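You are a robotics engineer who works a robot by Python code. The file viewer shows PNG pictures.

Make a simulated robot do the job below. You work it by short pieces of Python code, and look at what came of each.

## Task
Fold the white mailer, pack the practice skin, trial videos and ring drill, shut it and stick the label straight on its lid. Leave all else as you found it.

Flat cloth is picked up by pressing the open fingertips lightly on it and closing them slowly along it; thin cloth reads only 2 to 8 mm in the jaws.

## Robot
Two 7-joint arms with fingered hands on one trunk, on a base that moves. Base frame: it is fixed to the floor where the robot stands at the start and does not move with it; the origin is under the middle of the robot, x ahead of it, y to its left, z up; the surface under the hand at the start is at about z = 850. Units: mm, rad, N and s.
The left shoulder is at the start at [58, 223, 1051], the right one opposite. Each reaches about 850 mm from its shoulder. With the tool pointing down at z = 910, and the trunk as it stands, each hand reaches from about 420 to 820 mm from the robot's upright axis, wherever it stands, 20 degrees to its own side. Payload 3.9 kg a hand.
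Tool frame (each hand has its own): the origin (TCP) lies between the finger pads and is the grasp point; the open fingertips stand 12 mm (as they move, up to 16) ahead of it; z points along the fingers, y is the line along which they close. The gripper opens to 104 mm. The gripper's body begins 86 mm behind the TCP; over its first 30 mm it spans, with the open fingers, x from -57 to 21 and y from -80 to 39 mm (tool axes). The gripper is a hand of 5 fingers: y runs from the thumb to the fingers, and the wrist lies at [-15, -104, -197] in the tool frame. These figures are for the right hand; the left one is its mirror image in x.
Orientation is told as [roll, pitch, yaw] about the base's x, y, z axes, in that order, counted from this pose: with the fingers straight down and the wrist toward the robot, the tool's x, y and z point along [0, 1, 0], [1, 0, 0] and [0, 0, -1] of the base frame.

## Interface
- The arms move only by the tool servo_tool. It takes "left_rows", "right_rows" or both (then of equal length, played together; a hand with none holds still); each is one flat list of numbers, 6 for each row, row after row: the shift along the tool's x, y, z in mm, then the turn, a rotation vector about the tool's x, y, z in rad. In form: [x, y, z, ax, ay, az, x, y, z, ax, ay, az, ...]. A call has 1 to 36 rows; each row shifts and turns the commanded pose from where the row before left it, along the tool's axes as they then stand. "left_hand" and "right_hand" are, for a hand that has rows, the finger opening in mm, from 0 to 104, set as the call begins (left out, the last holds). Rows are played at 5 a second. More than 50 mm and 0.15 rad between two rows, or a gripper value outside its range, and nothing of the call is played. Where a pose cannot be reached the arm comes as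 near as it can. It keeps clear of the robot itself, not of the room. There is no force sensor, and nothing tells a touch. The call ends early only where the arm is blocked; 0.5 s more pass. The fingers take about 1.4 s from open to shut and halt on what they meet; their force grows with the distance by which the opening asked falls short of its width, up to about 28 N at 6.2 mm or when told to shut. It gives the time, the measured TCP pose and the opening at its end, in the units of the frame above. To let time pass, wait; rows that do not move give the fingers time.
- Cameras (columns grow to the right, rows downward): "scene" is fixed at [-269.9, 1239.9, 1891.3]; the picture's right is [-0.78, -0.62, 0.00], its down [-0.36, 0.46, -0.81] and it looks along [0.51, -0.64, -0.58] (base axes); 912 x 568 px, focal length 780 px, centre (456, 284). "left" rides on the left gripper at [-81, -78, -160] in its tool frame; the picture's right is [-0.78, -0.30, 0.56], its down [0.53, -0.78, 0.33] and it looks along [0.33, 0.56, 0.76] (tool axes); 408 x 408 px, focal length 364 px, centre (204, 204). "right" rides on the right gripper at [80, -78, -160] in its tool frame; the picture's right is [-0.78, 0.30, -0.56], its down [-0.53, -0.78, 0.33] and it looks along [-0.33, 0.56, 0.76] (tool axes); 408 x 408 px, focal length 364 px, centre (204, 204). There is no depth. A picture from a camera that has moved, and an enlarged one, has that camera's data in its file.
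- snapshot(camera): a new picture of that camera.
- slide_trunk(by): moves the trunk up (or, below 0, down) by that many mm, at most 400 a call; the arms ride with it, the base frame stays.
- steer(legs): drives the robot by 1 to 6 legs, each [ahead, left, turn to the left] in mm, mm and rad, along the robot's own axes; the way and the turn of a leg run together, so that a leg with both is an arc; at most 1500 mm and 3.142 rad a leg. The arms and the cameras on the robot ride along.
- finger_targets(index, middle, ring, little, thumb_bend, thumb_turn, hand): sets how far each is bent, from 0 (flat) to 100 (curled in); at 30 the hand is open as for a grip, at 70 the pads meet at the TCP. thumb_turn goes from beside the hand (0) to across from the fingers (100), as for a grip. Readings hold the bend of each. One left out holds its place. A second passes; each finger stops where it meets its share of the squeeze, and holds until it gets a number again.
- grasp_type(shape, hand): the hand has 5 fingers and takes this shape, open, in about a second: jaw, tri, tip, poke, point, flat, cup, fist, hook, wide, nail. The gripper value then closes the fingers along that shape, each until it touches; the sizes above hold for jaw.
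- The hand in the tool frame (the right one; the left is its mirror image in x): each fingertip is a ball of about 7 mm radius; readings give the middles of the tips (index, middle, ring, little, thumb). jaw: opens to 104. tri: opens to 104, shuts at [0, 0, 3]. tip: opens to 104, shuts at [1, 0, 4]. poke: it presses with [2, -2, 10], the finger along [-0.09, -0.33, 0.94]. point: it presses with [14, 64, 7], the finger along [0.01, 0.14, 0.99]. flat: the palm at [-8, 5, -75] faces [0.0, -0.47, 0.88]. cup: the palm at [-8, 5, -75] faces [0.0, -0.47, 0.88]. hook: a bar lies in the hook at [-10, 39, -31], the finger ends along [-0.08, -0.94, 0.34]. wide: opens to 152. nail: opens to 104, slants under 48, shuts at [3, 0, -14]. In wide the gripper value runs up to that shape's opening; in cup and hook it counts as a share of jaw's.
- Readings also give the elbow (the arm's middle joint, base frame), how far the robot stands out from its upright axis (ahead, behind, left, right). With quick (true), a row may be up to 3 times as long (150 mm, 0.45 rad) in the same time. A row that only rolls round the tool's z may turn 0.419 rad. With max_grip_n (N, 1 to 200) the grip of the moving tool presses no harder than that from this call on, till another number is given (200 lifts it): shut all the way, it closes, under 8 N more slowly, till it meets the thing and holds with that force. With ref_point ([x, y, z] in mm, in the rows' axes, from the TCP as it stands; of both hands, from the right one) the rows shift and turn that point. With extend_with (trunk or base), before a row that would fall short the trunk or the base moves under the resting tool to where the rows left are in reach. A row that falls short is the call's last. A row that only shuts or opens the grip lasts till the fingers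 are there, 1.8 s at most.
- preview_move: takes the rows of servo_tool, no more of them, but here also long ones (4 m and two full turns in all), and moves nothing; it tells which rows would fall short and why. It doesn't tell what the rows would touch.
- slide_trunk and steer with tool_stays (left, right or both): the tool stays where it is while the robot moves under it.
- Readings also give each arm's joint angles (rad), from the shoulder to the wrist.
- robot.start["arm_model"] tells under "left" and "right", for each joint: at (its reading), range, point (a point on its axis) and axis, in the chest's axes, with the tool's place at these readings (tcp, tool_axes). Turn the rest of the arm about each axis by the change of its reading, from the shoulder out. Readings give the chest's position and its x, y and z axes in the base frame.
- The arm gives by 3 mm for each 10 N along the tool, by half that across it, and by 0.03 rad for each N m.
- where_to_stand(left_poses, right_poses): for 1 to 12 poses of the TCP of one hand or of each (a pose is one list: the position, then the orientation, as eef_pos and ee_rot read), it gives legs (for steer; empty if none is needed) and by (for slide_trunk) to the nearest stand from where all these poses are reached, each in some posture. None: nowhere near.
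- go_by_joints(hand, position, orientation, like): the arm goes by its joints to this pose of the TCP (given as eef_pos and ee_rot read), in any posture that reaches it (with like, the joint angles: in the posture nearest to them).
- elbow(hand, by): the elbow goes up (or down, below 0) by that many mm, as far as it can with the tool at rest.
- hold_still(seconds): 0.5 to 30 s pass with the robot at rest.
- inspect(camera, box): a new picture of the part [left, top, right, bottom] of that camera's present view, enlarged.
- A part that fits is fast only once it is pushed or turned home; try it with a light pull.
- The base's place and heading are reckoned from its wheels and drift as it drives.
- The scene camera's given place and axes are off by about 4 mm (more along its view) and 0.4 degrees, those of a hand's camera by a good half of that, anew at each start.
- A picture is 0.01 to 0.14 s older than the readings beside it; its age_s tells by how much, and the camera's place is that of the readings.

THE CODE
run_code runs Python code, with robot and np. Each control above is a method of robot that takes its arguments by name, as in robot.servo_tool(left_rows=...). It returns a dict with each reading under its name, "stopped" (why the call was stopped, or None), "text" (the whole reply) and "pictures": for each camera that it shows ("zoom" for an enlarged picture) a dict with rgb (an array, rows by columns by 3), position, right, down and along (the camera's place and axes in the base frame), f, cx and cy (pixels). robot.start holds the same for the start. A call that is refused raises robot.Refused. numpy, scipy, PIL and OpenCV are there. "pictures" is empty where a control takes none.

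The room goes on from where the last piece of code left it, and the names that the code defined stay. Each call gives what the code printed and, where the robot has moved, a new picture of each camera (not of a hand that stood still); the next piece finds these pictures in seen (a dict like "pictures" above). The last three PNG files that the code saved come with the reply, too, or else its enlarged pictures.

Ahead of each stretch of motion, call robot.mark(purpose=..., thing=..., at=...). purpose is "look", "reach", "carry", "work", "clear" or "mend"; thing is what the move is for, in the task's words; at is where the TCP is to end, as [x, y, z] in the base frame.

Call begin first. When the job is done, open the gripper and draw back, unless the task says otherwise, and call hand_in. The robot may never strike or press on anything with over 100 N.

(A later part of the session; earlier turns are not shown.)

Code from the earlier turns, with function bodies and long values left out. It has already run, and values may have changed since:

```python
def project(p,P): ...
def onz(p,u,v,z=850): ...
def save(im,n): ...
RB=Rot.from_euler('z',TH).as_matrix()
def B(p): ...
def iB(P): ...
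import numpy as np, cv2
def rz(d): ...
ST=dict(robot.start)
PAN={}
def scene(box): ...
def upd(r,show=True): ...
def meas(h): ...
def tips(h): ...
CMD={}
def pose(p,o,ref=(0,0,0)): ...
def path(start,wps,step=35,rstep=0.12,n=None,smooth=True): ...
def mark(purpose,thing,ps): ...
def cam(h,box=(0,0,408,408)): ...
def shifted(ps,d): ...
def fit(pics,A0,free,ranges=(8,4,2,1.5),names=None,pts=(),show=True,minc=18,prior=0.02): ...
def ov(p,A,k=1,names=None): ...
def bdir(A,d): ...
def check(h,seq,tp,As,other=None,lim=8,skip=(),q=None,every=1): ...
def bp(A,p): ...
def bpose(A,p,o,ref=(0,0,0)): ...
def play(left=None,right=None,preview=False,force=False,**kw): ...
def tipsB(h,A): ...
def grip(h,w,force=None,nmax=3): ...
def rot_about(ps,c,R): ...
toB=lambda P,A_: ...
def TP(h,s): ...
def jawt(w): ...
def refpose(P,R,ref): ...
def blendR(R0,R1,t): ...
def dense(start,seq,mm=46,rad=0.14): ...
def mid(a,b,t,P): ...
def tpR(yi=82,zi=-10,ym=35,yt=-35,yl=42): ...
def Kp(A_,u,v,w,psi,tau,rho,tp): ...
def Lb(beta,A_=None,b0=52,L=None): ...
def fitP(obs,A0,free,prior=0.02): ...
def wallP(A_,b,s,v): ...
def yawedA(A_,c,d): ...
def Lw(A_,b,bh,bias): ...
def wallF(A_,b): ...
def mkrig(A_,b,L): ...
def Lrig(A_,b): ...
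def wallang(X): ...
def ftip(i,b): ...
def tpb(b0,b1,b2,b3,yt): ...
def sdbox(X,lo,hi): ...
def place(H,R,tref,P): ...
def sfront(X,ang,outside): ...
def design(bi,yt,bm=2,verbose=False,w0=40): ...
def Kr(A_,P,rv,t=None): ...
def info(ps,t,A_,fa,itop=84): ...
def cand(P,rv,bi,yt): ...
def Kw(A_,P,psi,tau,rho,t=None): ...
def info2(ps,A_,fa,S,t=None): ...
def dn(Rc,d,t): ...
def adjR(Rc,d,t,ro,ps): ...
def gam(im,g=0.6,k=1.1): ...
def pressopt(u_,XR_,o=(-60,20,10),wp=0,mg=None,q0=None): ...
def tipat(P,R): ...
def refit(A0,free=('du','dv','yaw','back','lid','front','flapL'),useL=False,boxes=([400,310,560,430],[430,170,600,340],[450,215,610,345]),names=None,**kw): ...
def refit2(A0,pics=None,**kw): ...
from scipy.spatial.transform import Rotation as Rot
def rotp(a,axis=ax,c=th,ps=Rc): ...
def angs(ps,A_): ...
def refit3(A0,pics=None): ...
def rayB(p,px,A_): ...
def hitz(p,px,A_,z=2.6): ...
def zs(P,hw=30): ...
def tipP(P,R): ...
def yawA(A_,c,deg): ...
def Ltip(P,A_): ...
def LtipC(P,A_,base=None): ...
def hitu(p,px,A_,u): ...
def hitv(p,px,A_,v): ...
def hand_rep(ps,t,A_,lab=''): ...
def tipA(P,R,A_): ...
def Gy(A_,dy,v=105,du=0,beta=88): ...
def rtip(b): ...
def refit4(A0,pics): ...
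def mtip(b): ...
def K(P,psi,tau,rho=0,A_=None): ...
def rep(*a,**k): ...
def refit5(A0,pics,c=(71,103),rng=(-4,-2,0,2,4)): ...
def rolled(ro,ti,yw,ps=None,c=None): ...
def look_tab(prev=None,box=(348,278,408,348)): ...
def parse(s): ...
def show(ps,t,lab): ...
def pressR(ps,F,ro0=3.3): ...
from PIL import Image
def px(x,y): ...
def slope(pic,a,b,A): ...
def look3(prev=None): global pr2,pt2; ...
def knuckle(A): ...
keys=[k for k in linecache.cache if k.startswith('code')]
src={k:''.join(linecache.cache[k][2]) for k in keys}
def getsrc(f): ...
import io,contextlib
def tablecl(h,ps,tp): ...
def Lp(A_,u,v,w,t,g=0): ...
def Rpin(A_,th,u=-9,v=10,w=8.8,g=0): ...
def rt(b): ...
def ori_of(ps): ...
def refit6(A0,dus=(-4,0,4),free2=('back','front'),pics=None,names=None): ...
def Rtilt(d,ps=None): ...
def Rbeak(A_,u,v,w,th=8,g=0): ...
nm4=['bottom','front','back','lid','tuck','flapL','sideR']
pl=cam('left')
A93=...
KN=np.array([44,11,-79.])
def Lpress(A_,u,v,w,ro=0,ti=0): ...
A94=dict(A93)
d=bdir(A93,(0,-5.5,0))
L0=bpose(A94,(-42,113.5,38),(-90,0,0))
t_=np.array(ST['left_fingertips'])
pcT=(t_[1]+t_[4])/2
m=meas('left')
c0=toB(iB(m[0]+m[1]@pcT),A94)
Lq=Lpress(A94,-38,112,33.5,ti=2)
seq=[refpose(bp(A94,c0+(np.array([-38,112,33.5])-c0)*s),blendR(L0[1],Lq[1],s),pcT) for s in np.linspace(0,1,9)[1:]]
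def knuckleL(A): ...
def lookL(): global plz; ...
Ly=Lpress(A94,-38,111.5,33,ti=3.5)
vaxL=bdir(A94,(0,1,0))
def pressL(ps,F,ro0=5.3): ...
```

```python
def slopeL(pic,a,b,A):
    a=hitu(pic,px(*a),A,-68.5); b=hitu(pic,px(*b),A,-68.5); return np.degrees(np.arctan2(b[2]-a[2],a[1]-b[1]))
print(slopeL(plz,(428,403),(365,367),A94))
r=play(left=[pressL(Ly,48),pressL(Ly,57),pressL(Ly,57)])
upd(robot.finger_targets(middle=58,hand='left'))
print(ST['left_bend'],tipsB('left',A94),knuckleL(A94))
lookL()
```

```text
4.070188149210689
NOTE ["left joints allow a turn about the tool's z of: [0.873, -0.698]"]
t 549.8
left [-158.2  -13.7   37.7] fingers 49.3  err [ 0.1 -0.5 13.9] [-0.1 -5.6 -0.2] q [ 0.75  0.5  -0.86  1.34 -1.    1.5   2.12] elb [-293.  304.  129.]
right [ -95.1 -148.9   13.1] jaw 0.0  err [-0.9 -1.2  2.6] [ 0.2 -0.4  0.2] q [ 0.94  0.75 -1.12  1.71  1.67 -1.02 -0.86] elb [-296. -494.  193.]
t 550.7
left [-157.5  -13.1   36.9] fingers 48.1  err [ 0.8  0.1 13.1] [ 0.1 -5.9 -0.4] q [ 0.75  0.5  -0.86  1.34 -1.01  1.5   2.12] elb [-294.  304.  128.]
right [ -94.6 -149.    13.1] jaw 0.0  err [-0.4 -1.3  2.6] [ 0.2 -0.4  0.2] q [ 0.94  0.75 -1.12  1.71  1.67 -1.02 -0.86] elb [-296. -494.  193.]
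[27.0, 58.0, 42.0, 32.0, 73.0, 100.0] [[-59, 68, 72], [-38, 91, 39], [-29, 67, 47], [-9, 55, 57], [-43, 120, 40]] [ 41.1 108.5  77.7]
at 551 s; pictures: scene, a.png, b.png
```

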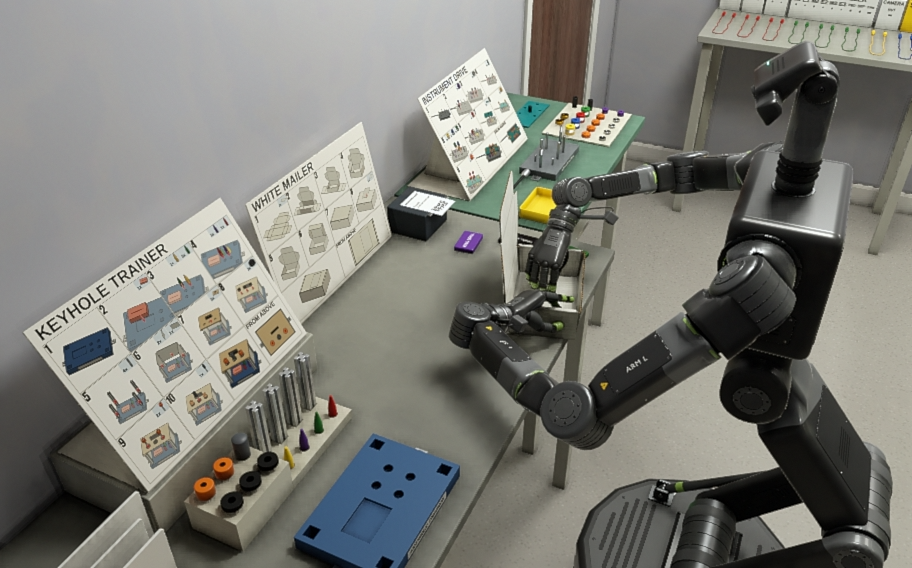

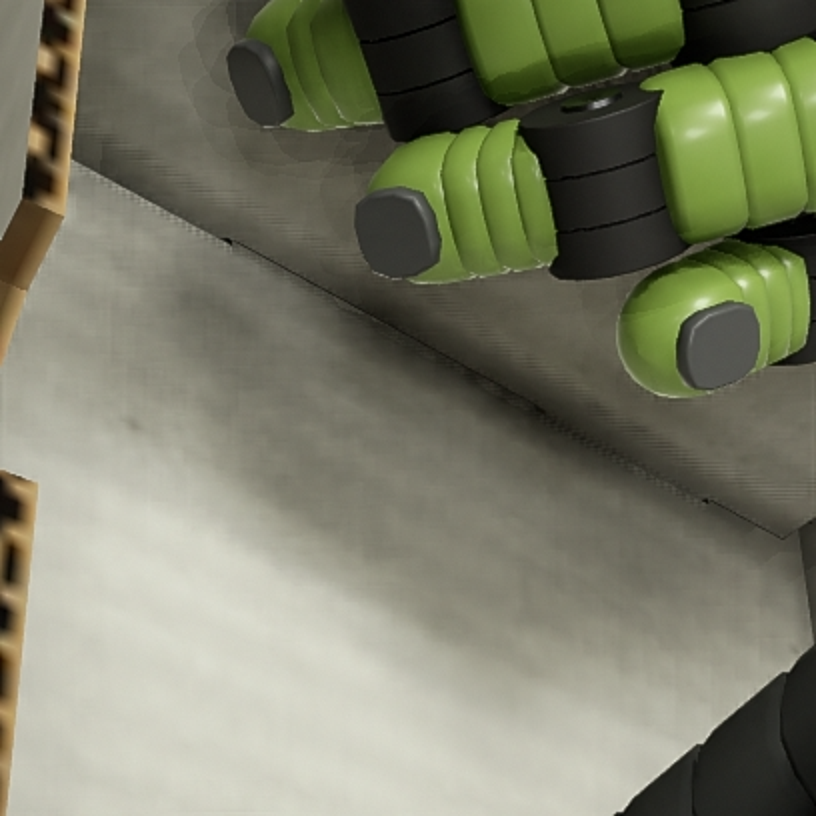

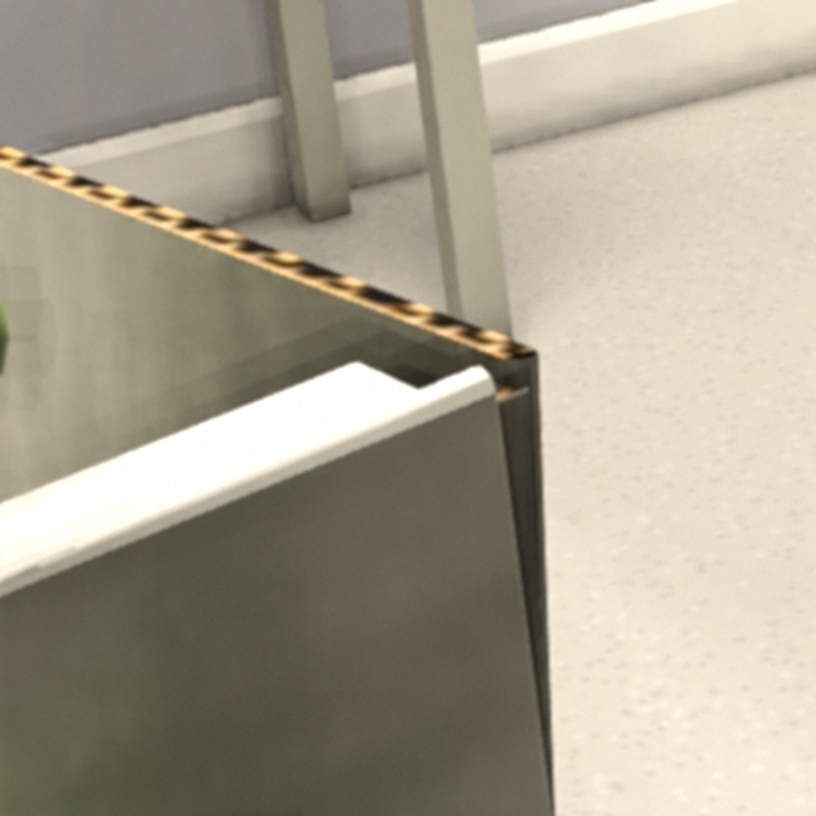

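```python
r=play(left=[pressL(Ly,30),pressL(Ly,8),pressL(Ly,0,2),shifted(Ly,bdir(A94,(0,2,1)))])
print(ST['left_bend'],tipsB('left',A94),knuckleL(A94))
lookL()
p=zs(bp(A94,(0,-110,15)),26);save(p['rgb'],'c.png')
```

```text
NOTE ["left joints allow a turn about the tool's z of: [5.236, -0.698]"]
t 551.9
left [-160.3  -12.7   36.1] fingers 42.3  err [-1.5 -1.4 -1.2] [ 0.1 -0.2 -0.1] q [ 0.75  0.56 -0.87  1.48 -1.09  1.42  2.14] elb [-299.  321.  133.]
right [ -90.6 -148.8   14.2] jaw 0.0  err [ 3.6 -1.2  3.7] [ 0.4 -0.4  0.2] q [ 0.94  0.75 -1.11  1.72  1.67 -1.03 -0.86] elb [-294. -497.  195.]
[27.0, 57.0, 42.0, 32.0, 76.0, 100.0] [[-66, 68, 67], [-41, 92, 38], [-32, 68, 46], [-14, 56, 60], [-43, 116, 43]] [ 32.7 109.1  86.8]
at 552 s; pictures: scene, left, a.png, b.png, c.png
```

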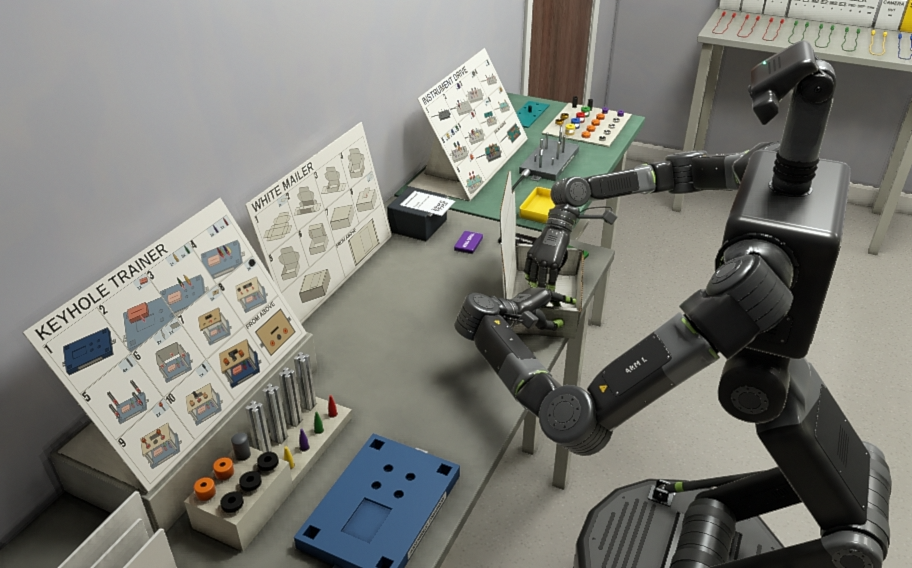

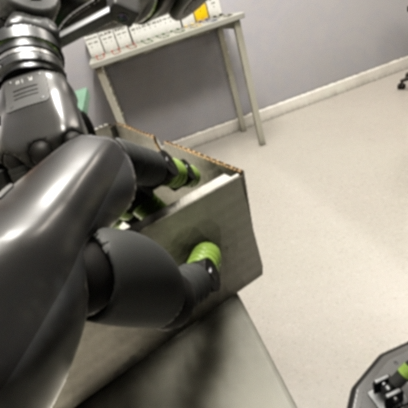

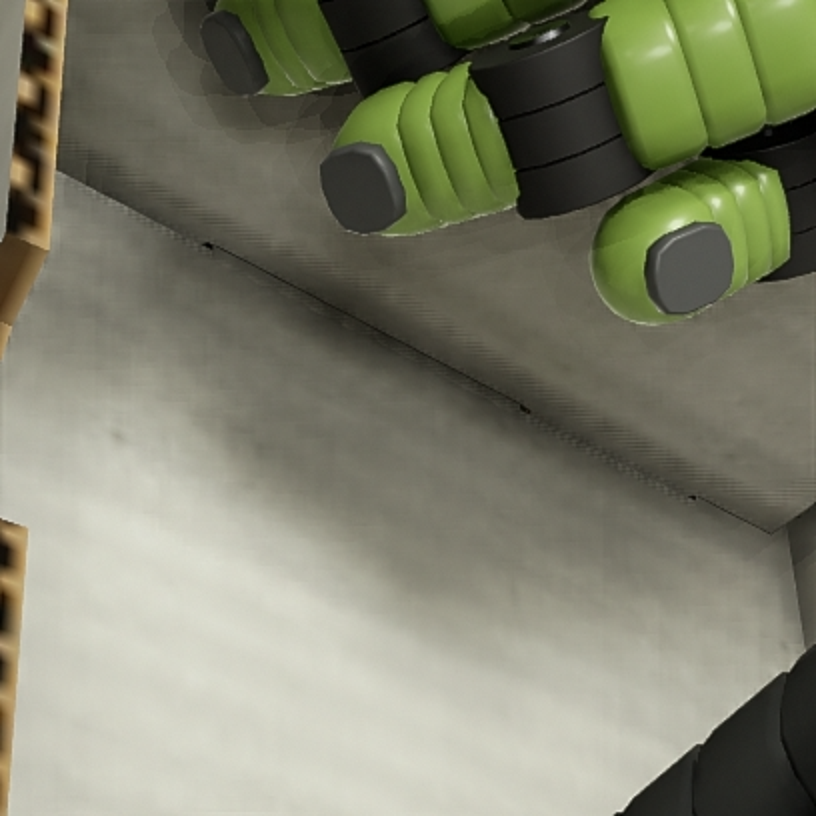

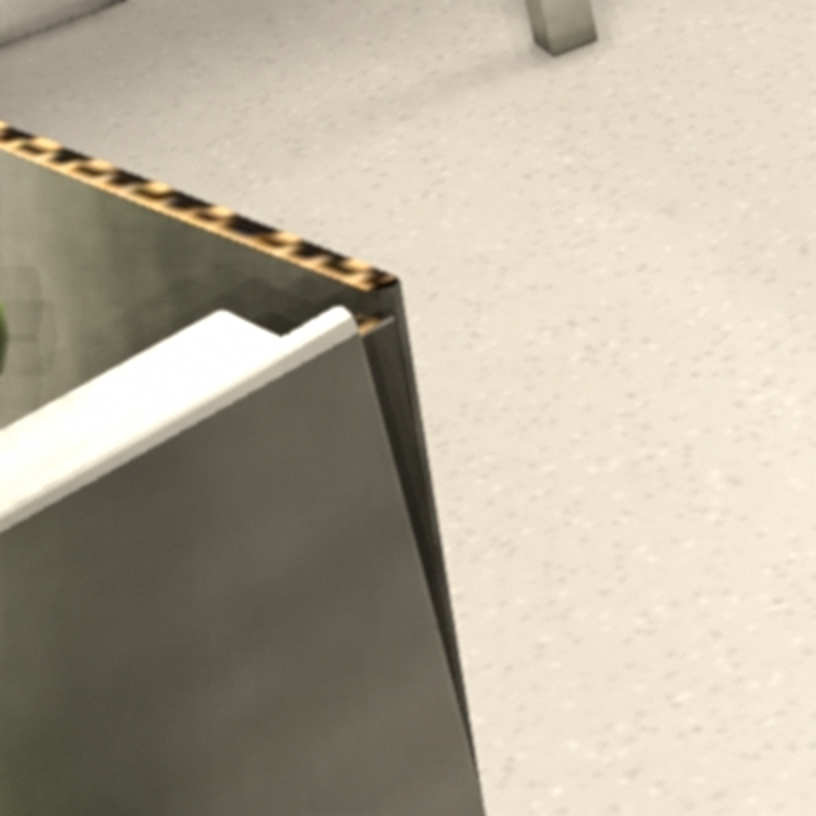

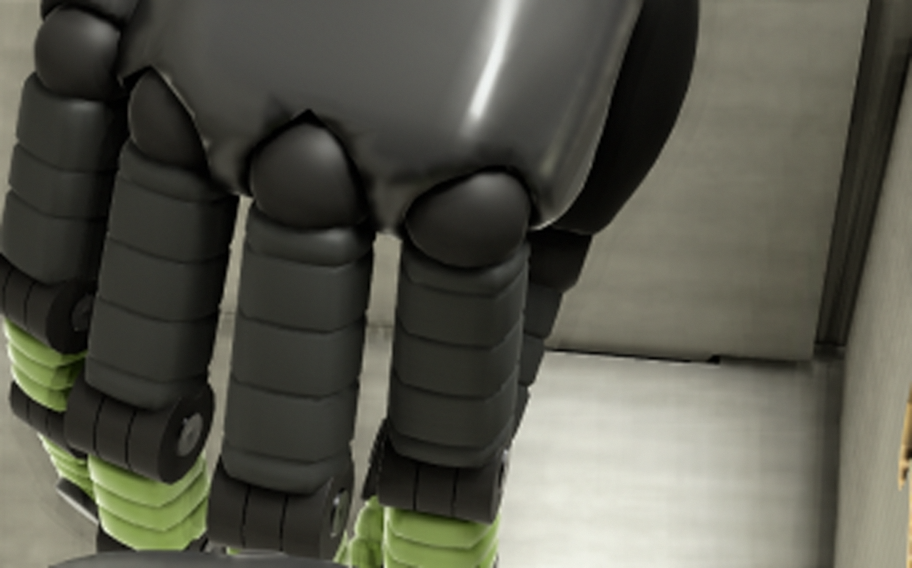

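```python
for k in ('flapL','tuck','lid','back'): print(k,np.round(PAN[k][1][:,:2],1).tolist(),PAN[k][2])
pics=[scene([440,150,610,300]),scene([470,250,620,380])]
A95=fit(pics+[cam('right')],dict(A94,ridgeL=88,innerL=92),['du','dv','yaw','back','front'],names=nm4+['sideL'],ranges=(6,3,2,1.5))
print(tipsB('left',A95),tipsB('right',A95))
At=dict(A95,du=-52,dv=-58,yaw=0)
def carryA(ps,A0,A1,s,ks=1.0):
    Am={k:A0[k]+(A1[k]-A0[k])*s for k in ('du','dv','yaw')};Am=dict(A0,**Am)
    return (B(bp(Am,toB(iB(ps[0]),A0))),RB@rz((Am['yaw']-A0['yaw'])*ks)@RB.T@ps[1])
ss=[0.06,0.2,0.4,0.6,0.8,0.94,1]
Lc=meas('left');Rc=shifted(meas('right'),(0,0,-1.6))
Ls=[carryA(Lc,A95,At,s,0.3) for s in ss];Rs=[carryA(Rc,A95,At,s) for s in ss]
play(left=Ls,right=Rs,preview=True)
check('left',Ls[-1:],np.array(ST['left_fingertips']),At,lim=4,q=np.array(ST['left_joint angles']))
Image.fromarray(pl['rgb']).resize((50,50)).save('a.png')
```

```text
flapL [[145.0, 103.5], [146.0, 113.0], [151.0, 124.0], [162.0, 138.0], [180.0, 153.0], [205.0, 166.0], [254.0, 166.0], [277.0, 103.5]] [  0.  103.5   0.8]
tuck [[282.0, -101.0], [282.0, 101.0], [330.0, 100.0], [343.0, 94.0], [349.0, 80.0], [349.0, -80.0], [343.0, -94.0], [330.0, -100.0]] [282.    0.    0.8]
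lid [[142.0, -105.0], [142.0, 105.0], [282.0, 105.0], [282.0, -105.0]] [142.    0.    0.8]
back [[71.5, -113.0], [71.5, 113.0], [142.0, 113.0], [142.0, -113.0]] [71.5  0.   0.8]
{'du': -85.8, 'dv': -120.1, 'yaw': 16.9, 'back': 85.2, 'front': 83.7} n 256 inl 234 med 0.2
[[-66, 75, 67], [-40, 98, 38], [-33, 74, 46], [-15, 60, 60], [-41, 122, 43]] [[-19, -21, 11], [-4, -26, 12], [13, -32, 15], [28, -35, 27], [-12, -26, 14]]
PREVIEW: every row is in reach

0  [ 1.1  0.6 -1.4  1.  -0.7  1.6  1.7] elb [-241.  320.  220.] lit-earBL:2 thumb-earFL:1 lit-sideL:-0 thumb-sideL:-4 lit-ridgeL:-2 mid-innerL:4 lit-innerL:-2 thumb-innerL:2
at 552 s; pictures: scene, a.png
```

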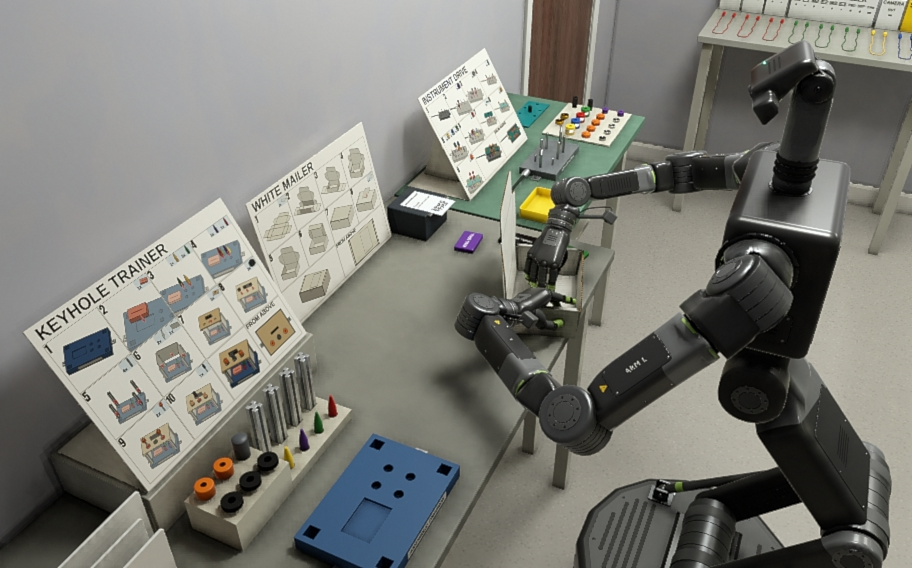

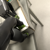

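```python
mark('carry','white mailer: set it square for packing',Ls[-1])
upd(robot.finger_targets(middle=70,thumb_bend=70,hand='left'),False)
r=play(left=Ls,right=Rs)
pics=[scene([405,160,585,330]),scene([470,240,600,365]),scene([420,280,560,400])]
nm5=['bottom','front','back','lid','tuck','flapL','sideR','sideL','flapR']
best=None
for dy in (0,4,8):
  for du in (-5,0,5):
    t=yawA(dict(At,du=At['du']+du),(-40,113),dy)
    with contextlib.redirect_stdout(io.StringIO()) as f:
        t=fit(pics,t,['du','dv','yaw'],names=nm5,ranges=(8,4,2));t=fit(pics,t,['du','dv','yaw','back','front','lid','flapL','flapR'],names=nm5,ranges=(2,1.5))
    s=f.getvalue().strip().split('\n')[-1];inl=int(s.split('inl')[1].split()[0])
    if best is None or inl>best[0]: best=(inl,t,s)
print(best[2]);A96=best[1]
print(tipsB('left',A96),tipsB('right',A96))
save(ov(scene([420,170,640,390]),A96),'a.png')
```

```text
NOTE ["left joints allow a turn about the tool's z of: [0.524, -0.873]", "right joints allow a turn about the tool's z of: [1.92, -2.793]"]
t 555.0
left [-93.3  67.4  35.7] fingers 52.6  err [-1.3  0.9 -0.4] [ 0.2 -0.  -0.1] q [ 0.94  0.5  -0.88  1.02 -1.04  1.75  1.88] elb [-257.  303.  166.]
right [-61.5 -84.1  14.2] jaw 0.0  err [3.4 0.  1.6] [ 0.2 -0.1  0.5] q [ 0.98  0.61 -1.19  1.73  1.32 -0.87 -0.35] elb [-269. -461.  183.]
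{'du': -57.3, 'dv': -52.3, 'yaw': -1.2, 'back': 84.5, 'front': 84.4, 'lid': 0.4, 'flapL': 10.0, 'flapR': -0.9} n 465 inl 417 med 0.23
[[-53, 65, 67], [-35, 101, 33], [-20, 71, 45], [1, 61, 60], [-37, 122, 33]] [[-9, -27, 11], [6, -32, 12], [23, -37, 15], [38, -40, 27], [-3, -31, 14]]
at 555 s; pictures: scene, right, left, a.png
```

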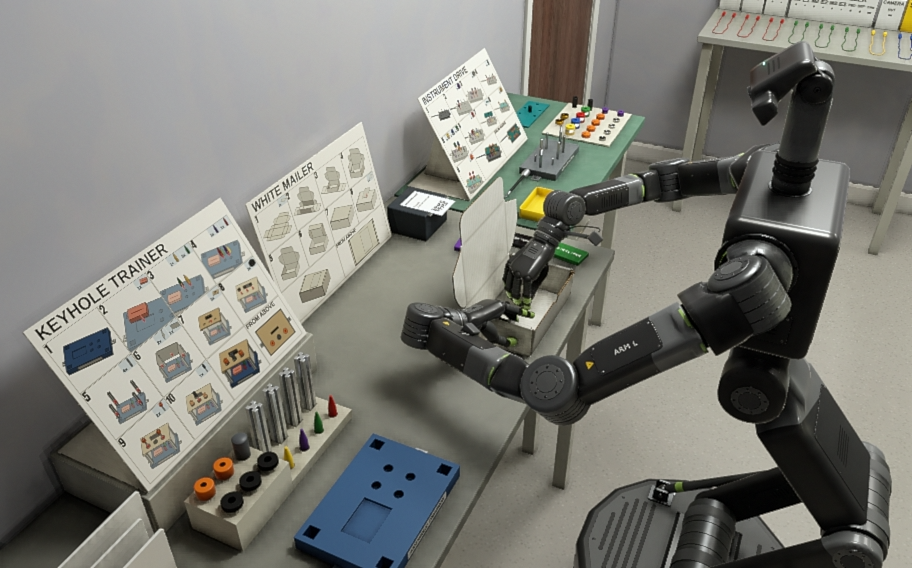

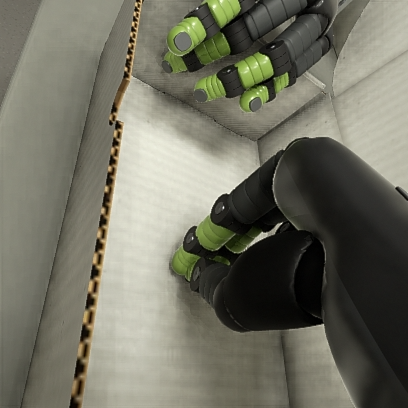

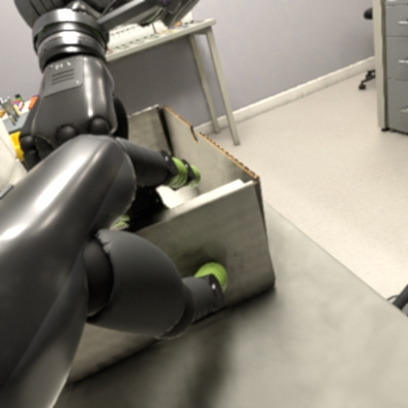

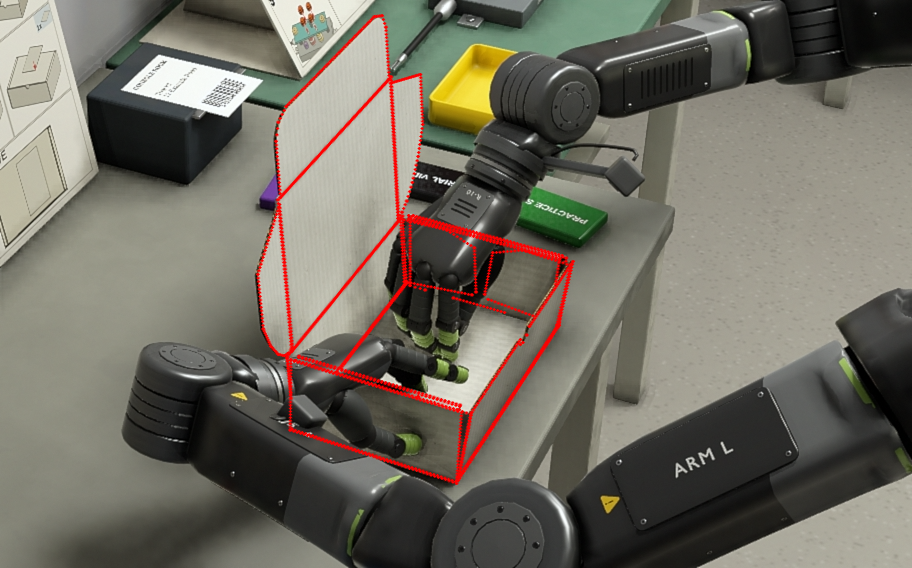

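```python
pA=scene([440,165,600,320])
print('ring',[np.round(iB(onz(pA,x,y,850+15)),1) for x,y in [(252,239),(322,251),(283,312),(213,300)]])
pS=scene([500,222,600,278]);save(pS['rgb'],'a.png')
print(getsrc('onz'))
```

```text
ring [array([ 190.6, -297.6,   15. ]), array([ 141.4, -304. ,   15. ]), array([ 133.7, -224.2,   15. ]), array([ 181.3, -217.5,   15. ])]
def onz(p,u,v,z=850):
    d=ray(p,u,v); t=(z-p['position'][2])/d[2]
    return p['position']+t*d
at 555 s; pictures: a.png
```

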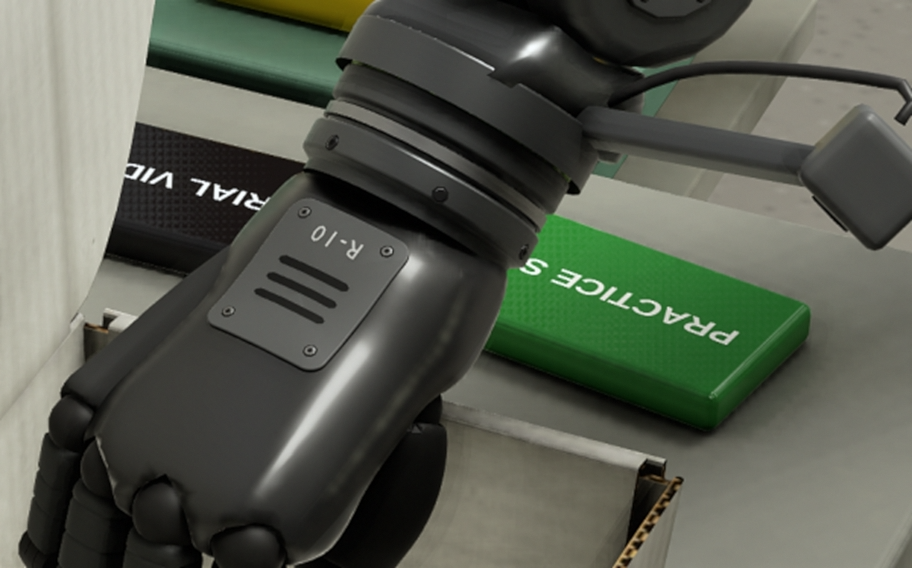

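```python
for z in (13,15,17):
    print(z,[np.round(iB(onz(pS,x,y,850+z))[:2],1).tolist() for x,y in [(812,305),(716,402),(556,215),(492,322)]])
print('bottom',[np.round(iB(onz(pS,x,y,851))[:2],1).tolist() for x,y in [(810,338),(712,433),(487,351)]])
print('vid',[np.round(iB(onz(pS,x,y,865))[:2],1).tolist() for x,y in [(135,123),(300,163),(113,224),(225,251)]])
for k in keys:
    if 'skin' in src[k] and 'onz' in src[k]: print(k,src[k][:900])
Image.fromarray(pl['rgb']).resize((50,50)).save('a.png')
```

```text
13 [[-120.1, -338.3], [-111.8, -284.0], [-44.8, -350.9], [-47.1, -294.5]]
15 [[-120.8, -335.3], [-112.6, -281.1], [-45.7, -347.8], [-48.0, -291.5]]
17 [[-121.6, -332.3], [-113.4, -278.2], [-46.6, -344.8], [-48.9, -288.6]]
bottom [[-119.9, -340.9], [-110.8, -287.3], [-45.2, -298.4]]
vid [[73.2, -342.5], [25.3, -342.7], [59.3, -292.8], [27.5, -293.3]]
at 555 s; pictures: a.png
```

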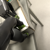

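```python
A=dict(A96,sideL=90,ridgeL=88,innerL=92,earBL=90,earFL=90)
Lw=Lp(A,84,200,172,12,-8)
c=CMD['left']
w1=shifted(c,bdir(A,(0,1,4)));w2=shifted(c,bdir(A,(-6,12,62)))
w3=(B(bp(A,(-15,185,125))),blendR(c[1],Lw[1],0.45))
SL=dense(c,[w1]+path(w1,[w2,w3,Lw],n=9))
q=np.array(ST['left_joint angles'])
for i,s in enumerate(SL):
    print(np.round(toB(iB(s[0]),A)),end=' ');q=check('left',[s],TP('left',jawt(min(60,14+10*i))),[A],lim=6,q=q)
def Rdown(P,yaw,tilt=0): return pose(np.array(P,float),(yaw,tilt,0))
skin=np.array([-64,-322.8]);ysk=80.4
c=CMD['right']
H=Rdown((*skin,75),ysk)
r1=shifted(c,(0,0,45));r2=(B(np.array([-66,-125,112.])),blendR(c[1],H[1],0.4));r3=(B(np.array([-66,-235,118.])),blendR(c[1],H[1],0.8))
SR=dense(c,path(c,[r1,r2,r3,H],n=10))
q=np.array(ST['right_joint angles'])
for i,s in enumerate(SR):
    print(np.round(iB(s[0])),end=' ');q=check('right',[s],jawt(min(80,10+10*i)),[A],lim=8,q=q)
play(left=SL,right=[c]*3+SR,preview=True)
Image.fromarray(pl['rgb']).resize((50,50)).save('a.png')
```

```text
[-37. 119.  40.] 0  [ 1.2  0.6 -1.4  1.  -0.7  1.6  1.7] elb [-240.  321.  223.] lit-earBL:2 idx-earFL:-3 mid-earFL:3 idx-sideL:2 lit-sideL:2 idx-ridgeL:4 ring-ridgeL:5 lit-ridgeL:-1 idx-innerL:-4 mid-innerL:1 ring-innerL:5 lit-innerL:-1
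[-40. 124.  69.] 0  [ 1.3  0.6 -1.6  1.1 -0.5  1.5  1.7] elb [-238.  337.  256.] idx-earFL:-1 mid-earFL:1 idx-sideL:1 mid-sideL:6 idx-ridgeL:-4 mid-ridgeL:0 ring-ridgeL:6 lit-ridgeL:5 idx-innerL:-4 mid-innerL:-0 ring-innerL:5 lit-innerL:5
[-43. 130.  98.] 0  [ 1.4  0.7 -1.6  1.1 -0.5  1.5  1.8] elb [-241.  349.  278.] 
[-41. 137. 104.] 0  [ 1.4  0.7 -1.6  1.1 -0.4  1.5  1.8] elb [-247.  357.  277.] 
[-39. 144. 109.] 0  [ 1.3  0.7 -1.6  1.1 -0.4  1.5  1.9] elb [-254.  365.  275.] 
[-35. 153. 112.] 0  [ 1.3  0.8 -1.6  1.1 -0.3  1.5  1.9] elb [-261.  372.  272.] 
[-31. 162. 116.] 0  [ 1.3  0.8 -1.6  1.1 -0.3  1.5  2. ] elb [-268.  379.  270.] 
[-26. 170. 118.] 0  [ 1.3  0.8 -1.6  1.1 -0.3  1.4  2. ] elb [-275.  386.  268.] 
[-21. 178. 121.] 0  [ 1.3  0.9 -1.6  1.1 -0.2  1.4  2.1] elb [-282.  393.  267.] 
[-16. 183. 125.] 0  [ 1.3  0.9 -1.6  1.1 -0.2  1.4  2.1] elb [-290.  399.  268.] 
[-11. 188. 129.] 0  [ 1.3  0.9 -1.6  1.2 -0.1  1.3  2.2] elb [-297.  406.  270.] 
[ -3. 192. 133.] 0  [ 1.3  0.9 -1.6  1.2 -0.1  1.3  2.2] elb [-302.  411.  273.] 
[  5. 195. 138.] 0  [ 1.3  1.  -1.6  1.2 -0.   1.2  2.3] elb [-307.  416.  277.] 
[ 17. 198. 143.] 0  [ 1.3  1.  -1.7  1.2  0.   1.1  2.3] elb [-310.  419.  282.] 
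[ 28. 200. 149.] 0  [ 1.4  1.  -1.7  1.2  0.1  1.1  2.4] elb [-313.  422.  288.] 
[ 41. 201. 154.] 0  [ 1.4  1.  -1.8  1.3  0.1  1.   2.4] elb [-313.  424.  295.] 
[ 54. 201. 160.] 0  [ 1.4  1.  -1.8  1.3  0.2  0.9  2.5] elb [-313.  425.  303.] 
[ 69. 201. 166.] 0  [ 1.5  1.  -1.9  1.3  0.2  0.8  2.5] elb [-312.  425.  312.] 
[ 84. 200. 172.] 0  [ 1.5  1.  -2.   1.3  0.3  0.8  2.6] elb [-309.  424.  321.] 
[-65. -84.  46.] 0  [ 1.   0.6 -1.2  1.8  1.3 -0.9 -0.3] elb [-263. -463.  194.] 
[-65. -89.  77.] 0  [ 1.1  0.6 -1.1  1.8  1.4 -1.  -0.3] elb [-256. -466.  211.] 
[ -66. -112.  105.] 0  [ 1.2  0.7 -1.1  1.8  1.5 -1.1 -0.3] elb [-255. -479.  232.] 
[ -66. -137.  114.] 0  [ 1.2  0.7 -1.1  1.8  1.6 -1.1 -0.4] elb [-262. -493.  244.] 
[ -66. -169.  116.] 0  [ 1.2  0.8 -1.1  1.8  1.6 -1.1 -0.5] elb [-275. -510.  252.] 
[ -66. -204.  118.] 0  [ 1.2  0.9 -1.1  1.8  1.7 -1.2 -0.6] elb [-290. -526.  259.] 
[ -66. -236.  118.] 0  [ 1.2  0.9 -1.1  1.8  1.8 -1.2 -0.7] elb [-303. -539.  265.] 
[ -66. -266.  111.] 0  [ 1.2  1.  -1.1  1.7  1.8 -1.2 -0.7] elb [-316. -549.  266.] 
[ -65. -295.   96.] 0  [ 1.1  1.  -1.1  1.7  1.8 -1.2 -0.9] elb [-328. -557.  264.] 
[ -64. -323.   75.] 0  [ 1.1  1.  -1.1  1.6  1.8 -1.2 -1. ] elb [-338. -562.  259.] 
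PREVIEW: every row is in reach
at 555 s; pictures: scene, a.png
```

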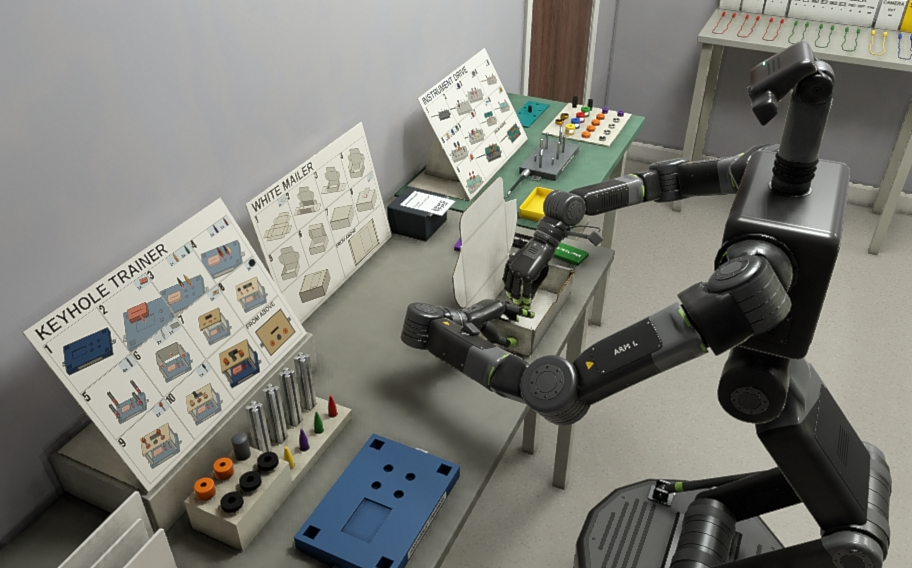

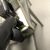

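```python
c=CMD['left']
w1=shifted(c,bdir(A,(0,-1,3)));w2=shifted(c,bdir(A,(-5,0,62)))
SL=dense(c,[w1]+[shifted(c,bdir(A,(-2,-2,30)))]+path(w2,[w3,Lw],n=15,smooth=True)) 
SL=dense(c,[w1,shifted(c,bdir(A,(-2,-2,30))),w2]+path(w2,[w3,Lw],n=16))
mark('reach','practice skin',Rdown((*skin,13),ysk))
r=play(left=SL,right=SR,left_hand=60,right_hand=80,max_grip_n=200)
pr=cam('right');save(pr['rgb'],'a.png')
p=zs(bp(A,(0,-100,20)),30);save(p['rgb'],'b.png')
p=cam('left');save(p['rgb'],'c.png')
```

```text
NOTE ["left joints allow a turn about the tool's z of: [1.222, 0.0]", "right joints allow a turn about the tool's z of: [3.491, -2.269]"]
t 559.4
left [ 30.1 146.4 172.1] jaw 60.2  err [-0.7  0.4  0.1] [ 0.2 -0.   0.1] q [ 1.03  1.   -1.13  1.36 -0.4   0.77  3.01] elb [-335.  425.  242.]
right [ -60.  -321.9   71.6] jaw 79.2  err [ 4.   0.9 -3.4] [0.2 0.2 0.4] q [ 1.03  1.02 -0.99  1.62  1.81 -1.27 -0.96] elb [-335. -555.  251.]
at 559 s; pictures: scene, right, left, a.png, b.png, c.png
```

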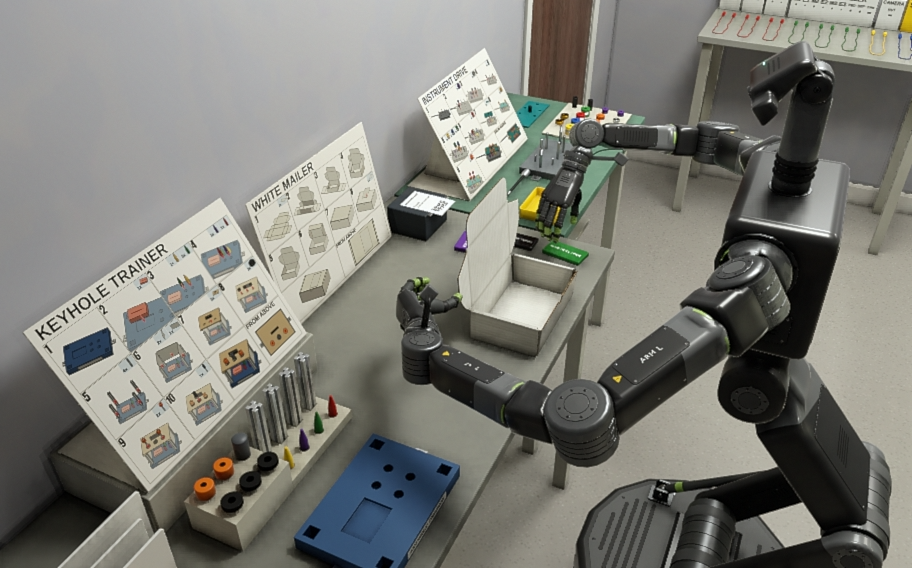

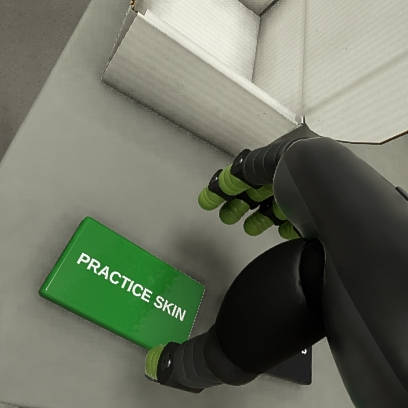

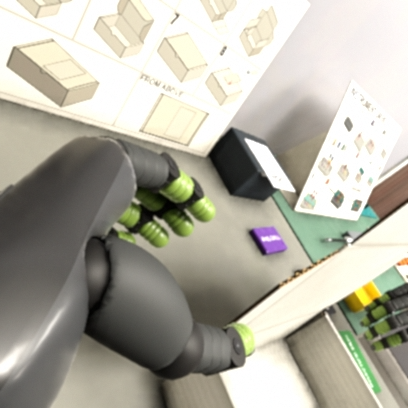

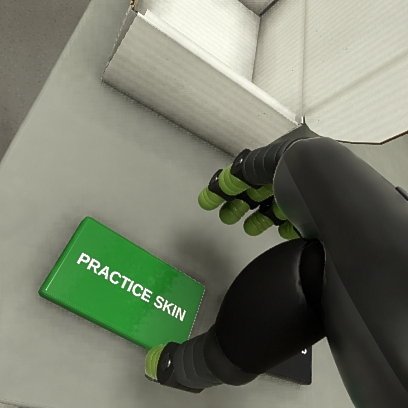

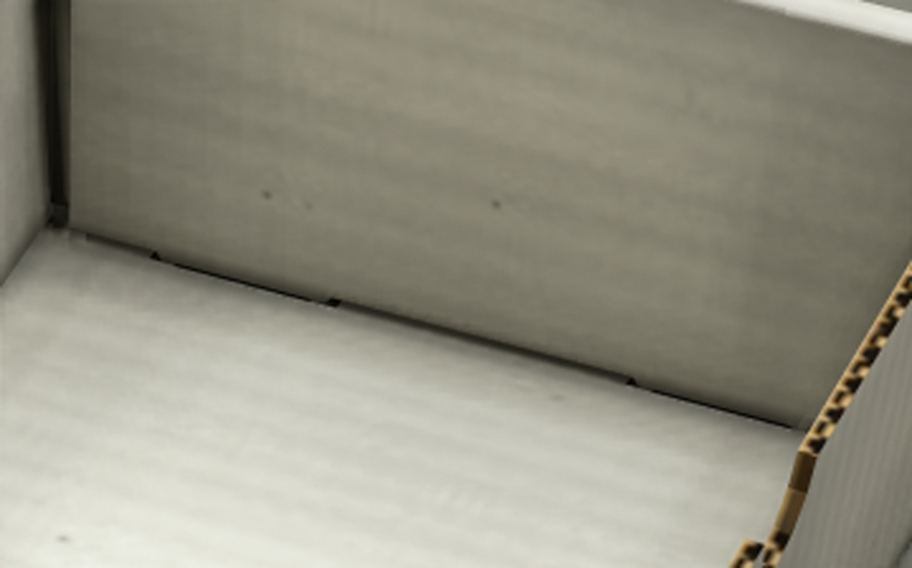

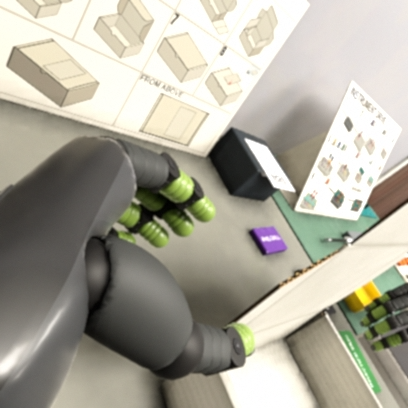

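```python
pz=cam('right',(20,190,230,400));Image.fromarray(pz['rgb']).resize((816,816),Image.BICUBIC).save('a.png')
pl=cam('left');x=np.array(project(pl,B(bp(A,(20,-109,2))))).ravel();print(x)
p=cam('left',(272,335,340,403));Image.fromarray(p['rgb']).resize((816,816),Image.BICUBIC).save('b.png')
x=np.array(project(pr,B(np.array([bp(A,(37,109,2)),bp(A,(-37,109,2))]))));print(x)
p=zs(bp(A,(-72,-113,72)),12);p2=zs(bp(A,(-72,113,72)),12)
Image.fromarray(np.vstack([p['rgb'],p2['rgb']])).save('c.png')
```

```text
[298.20626059 370.53629405]
[[248.10424637   6.13032899]
 [199.2413404  -34.75158427]]
at 559 s; pictures: a.png, b.png, c.png
```

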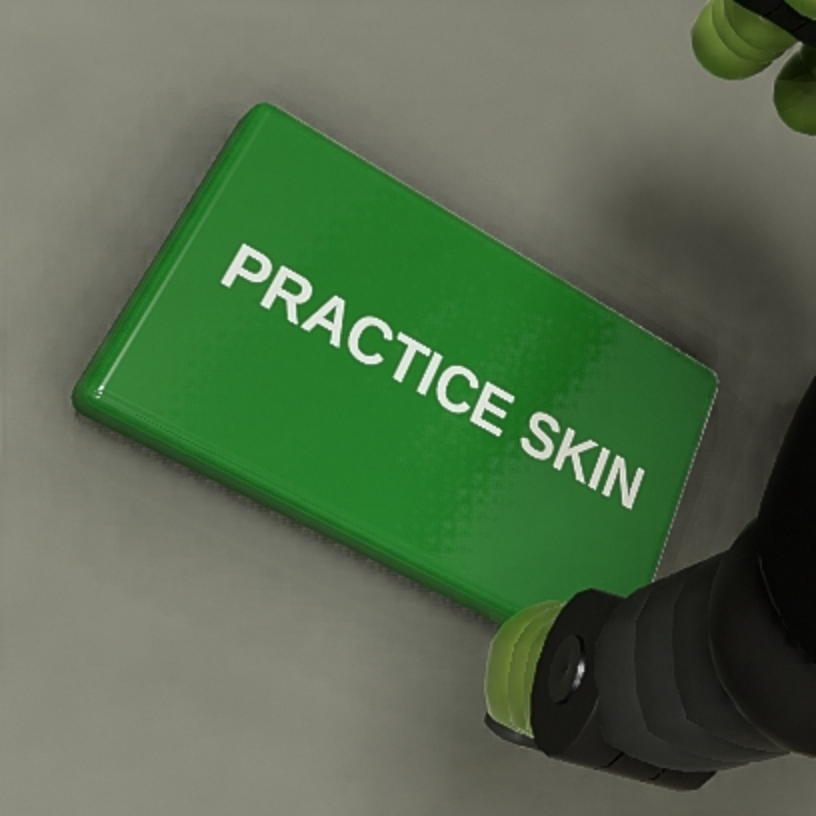

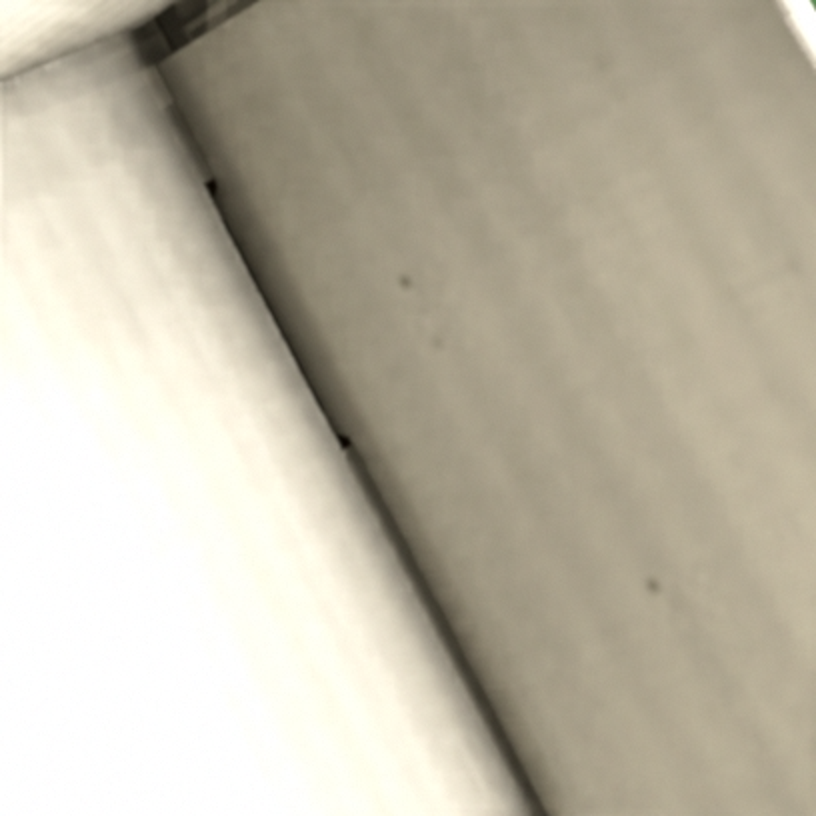

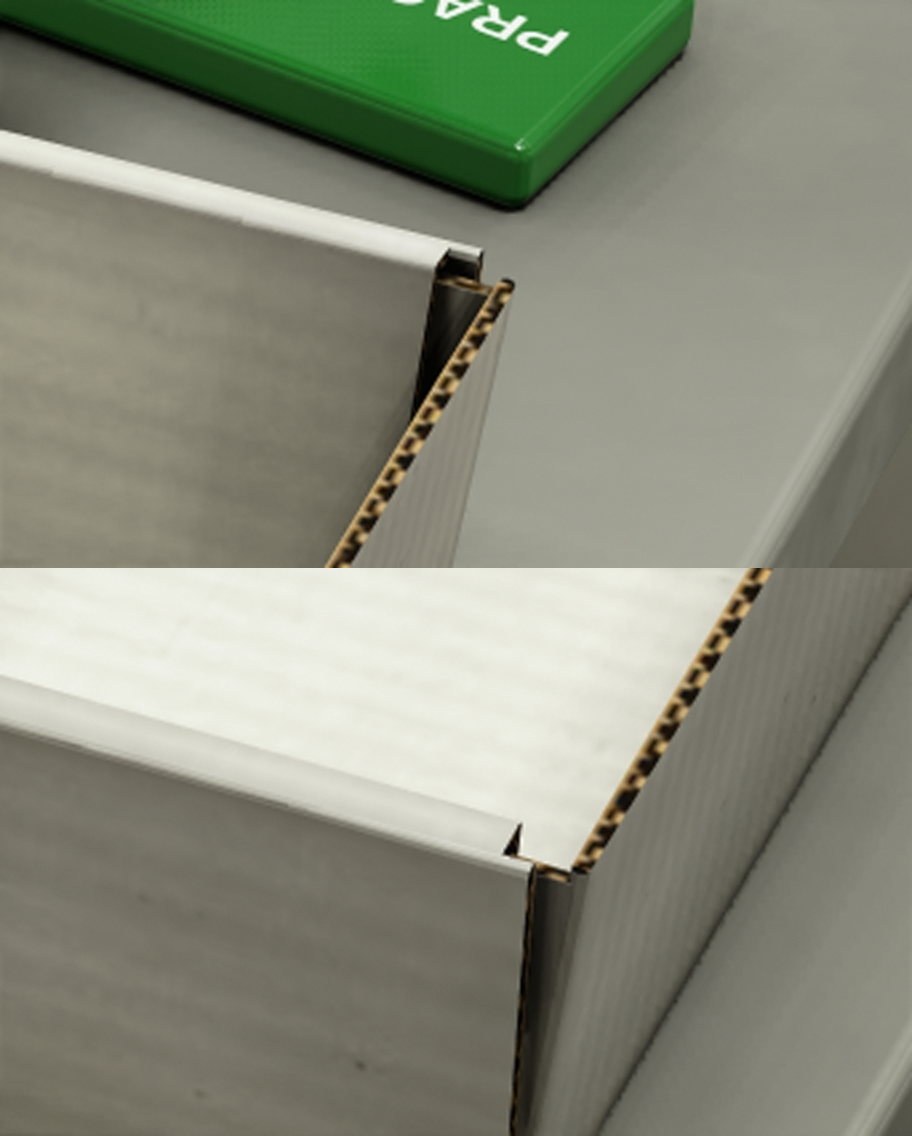

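```python
def oz(p,x,y,w,k=2): return iB(onz(p,x/k,y/k,850+w))[:2]
a=oz(pz,261,97,11.5);b=oz(pz,723,375,11.5);c_=oz(pz,68,412,2);d_=oz(pz,498,626,2);e_=oz(pz,655,580,11.5)
print(a,b,c_,d_,e_)
L=np.linalg.norm(b-a);dr=(b-a)/L;n_=np.array([-dr[1],dr[0]]);W=(a-c_)@n_;print(L,W,np.degrees(np.arctan2(dr[1],dr[0])),(a+b)/2-n_*W/2, (a-d_)@n_)
pS=scene([500,222,600,278]);save(pS['rgb'],'a.png')
```

```text
[-113.0121113  -289.01010732] [ -16.46251704 -305.56468813] [-121.43112251 -343.13120721] [ -45.55877448 -356.31226168] [ -23.0756372  -344.10280256]
97.95855397690666 54.76544128227932 -9.72943587956648 [ -69.36487801 -324.27626659] 54.934804183126474
at 559 s; pictures: a.png
```

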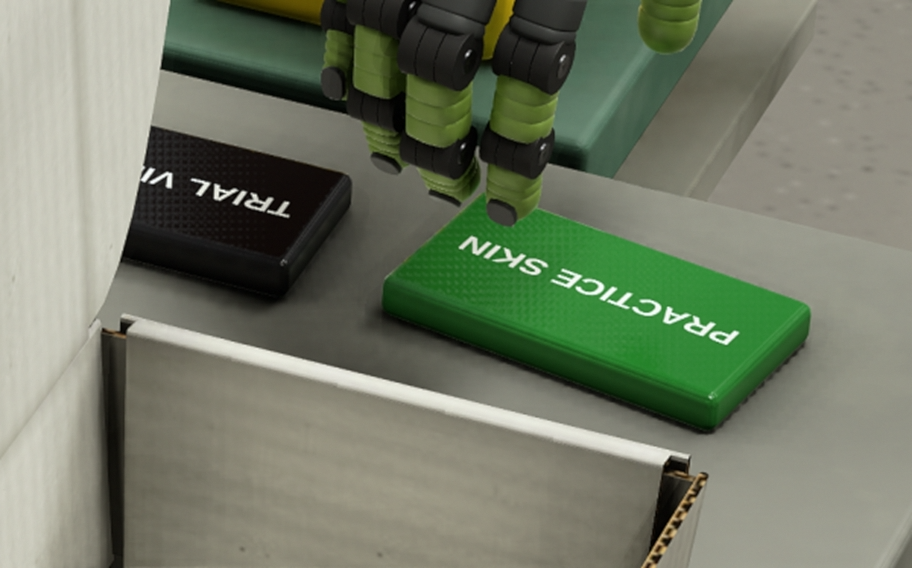

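```python
G=Rdown((-72.5,-322.8,13.6),80.3)
r=play(right=[shifted(G,(0,0,30)),shifted(G,(0,0,9)),shifted(G,(0,0,1))],right_hand=76)
print(np.round(tips('right'),1))
dz=13.6-iB(meas('right')[0])[2]
G2=shifted(CMD['right'],(0,0,float(np.clip(dz,-3,3))))
r=play(right=[G2],right_hand=0,max_grip_n=14)
grip('right',0,14)
print(np.round(tips('right'),1))
p=cam('right',(60,120,300,360));Image.fromarray(p['rgb']).resize((612,612),Image.BICUBIC).save('a.png')
save(scene([520,222,600,278])['rgb'],'b.png')
```

```text
NOTE ["right joints allow a turn about the tool's z of: [3.491, -2.269]"]
t 560.4
left [ 28.2 146.5 172.1] jaw 60.2  err [-2.6  0.6  0.1] [ 0.2 -0.1 -0.1] q [ 1.02  1.   -1.13  1.36 -0.4   0.77  3.01] elb [-335.  425.  242.]
right [ -67.2 -321.3   11.3] jaw 76.1  err [ 5.3  1.5 -3.3] [0.3 0.  0.5] q [ 0.93  1.01 -1.04  1.59  1.79 -1.15 -1.05] elb [-345. -556.  233.]
[[ -66.  -275.5    7.3]
 [ -49.  -278.7    7.3]
 [ -31.9 -280.5   11.2]
 [ -19.  -282.6   25.1]
 [ -75.2 -366.     7.9]]
NOTE ["right joints allow a turn about the tool's z of: [3.491, -2.269]"]
t 561.8
left [ 28.6 146.2 171.8] jaw 60.2  err [-2.1  0.3 -0.2] [ 0.2 -0.  -0.1] q [ 1.02  1.   -1.13  1.36 -0.4   0.77  3.01] elb [-335.  425.  242.]
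right [ -68.7 -321.5   14.6] jaw 51.0  err [ 3.8  1.3 -2.3] [0.2 0.3 0.5] q [ 0.93  1.02 -1.04  1.6   1.79 -1.16 -1.04] elb [-344. -557.  231.]
grip right 48.9 t 562.6 [[5.6, 31.2, 4.2], [-10.7, 30.2, 4.4], [-28.0, 30.2, -0.4], [-42.1, 27.4, -12.0], [1.4, -34.6, 2.7]]
[[ -69.2 -289.9   10.6]
 [ -53.3 -293.5   10.3]
 [ -36.2 -296.3   15.1]
 [ -22.7 -301.4   26.6]
 [ -75.6 -355.5   11.9]]
at 563 s; pictures: scene, right, a.png, b.png
```

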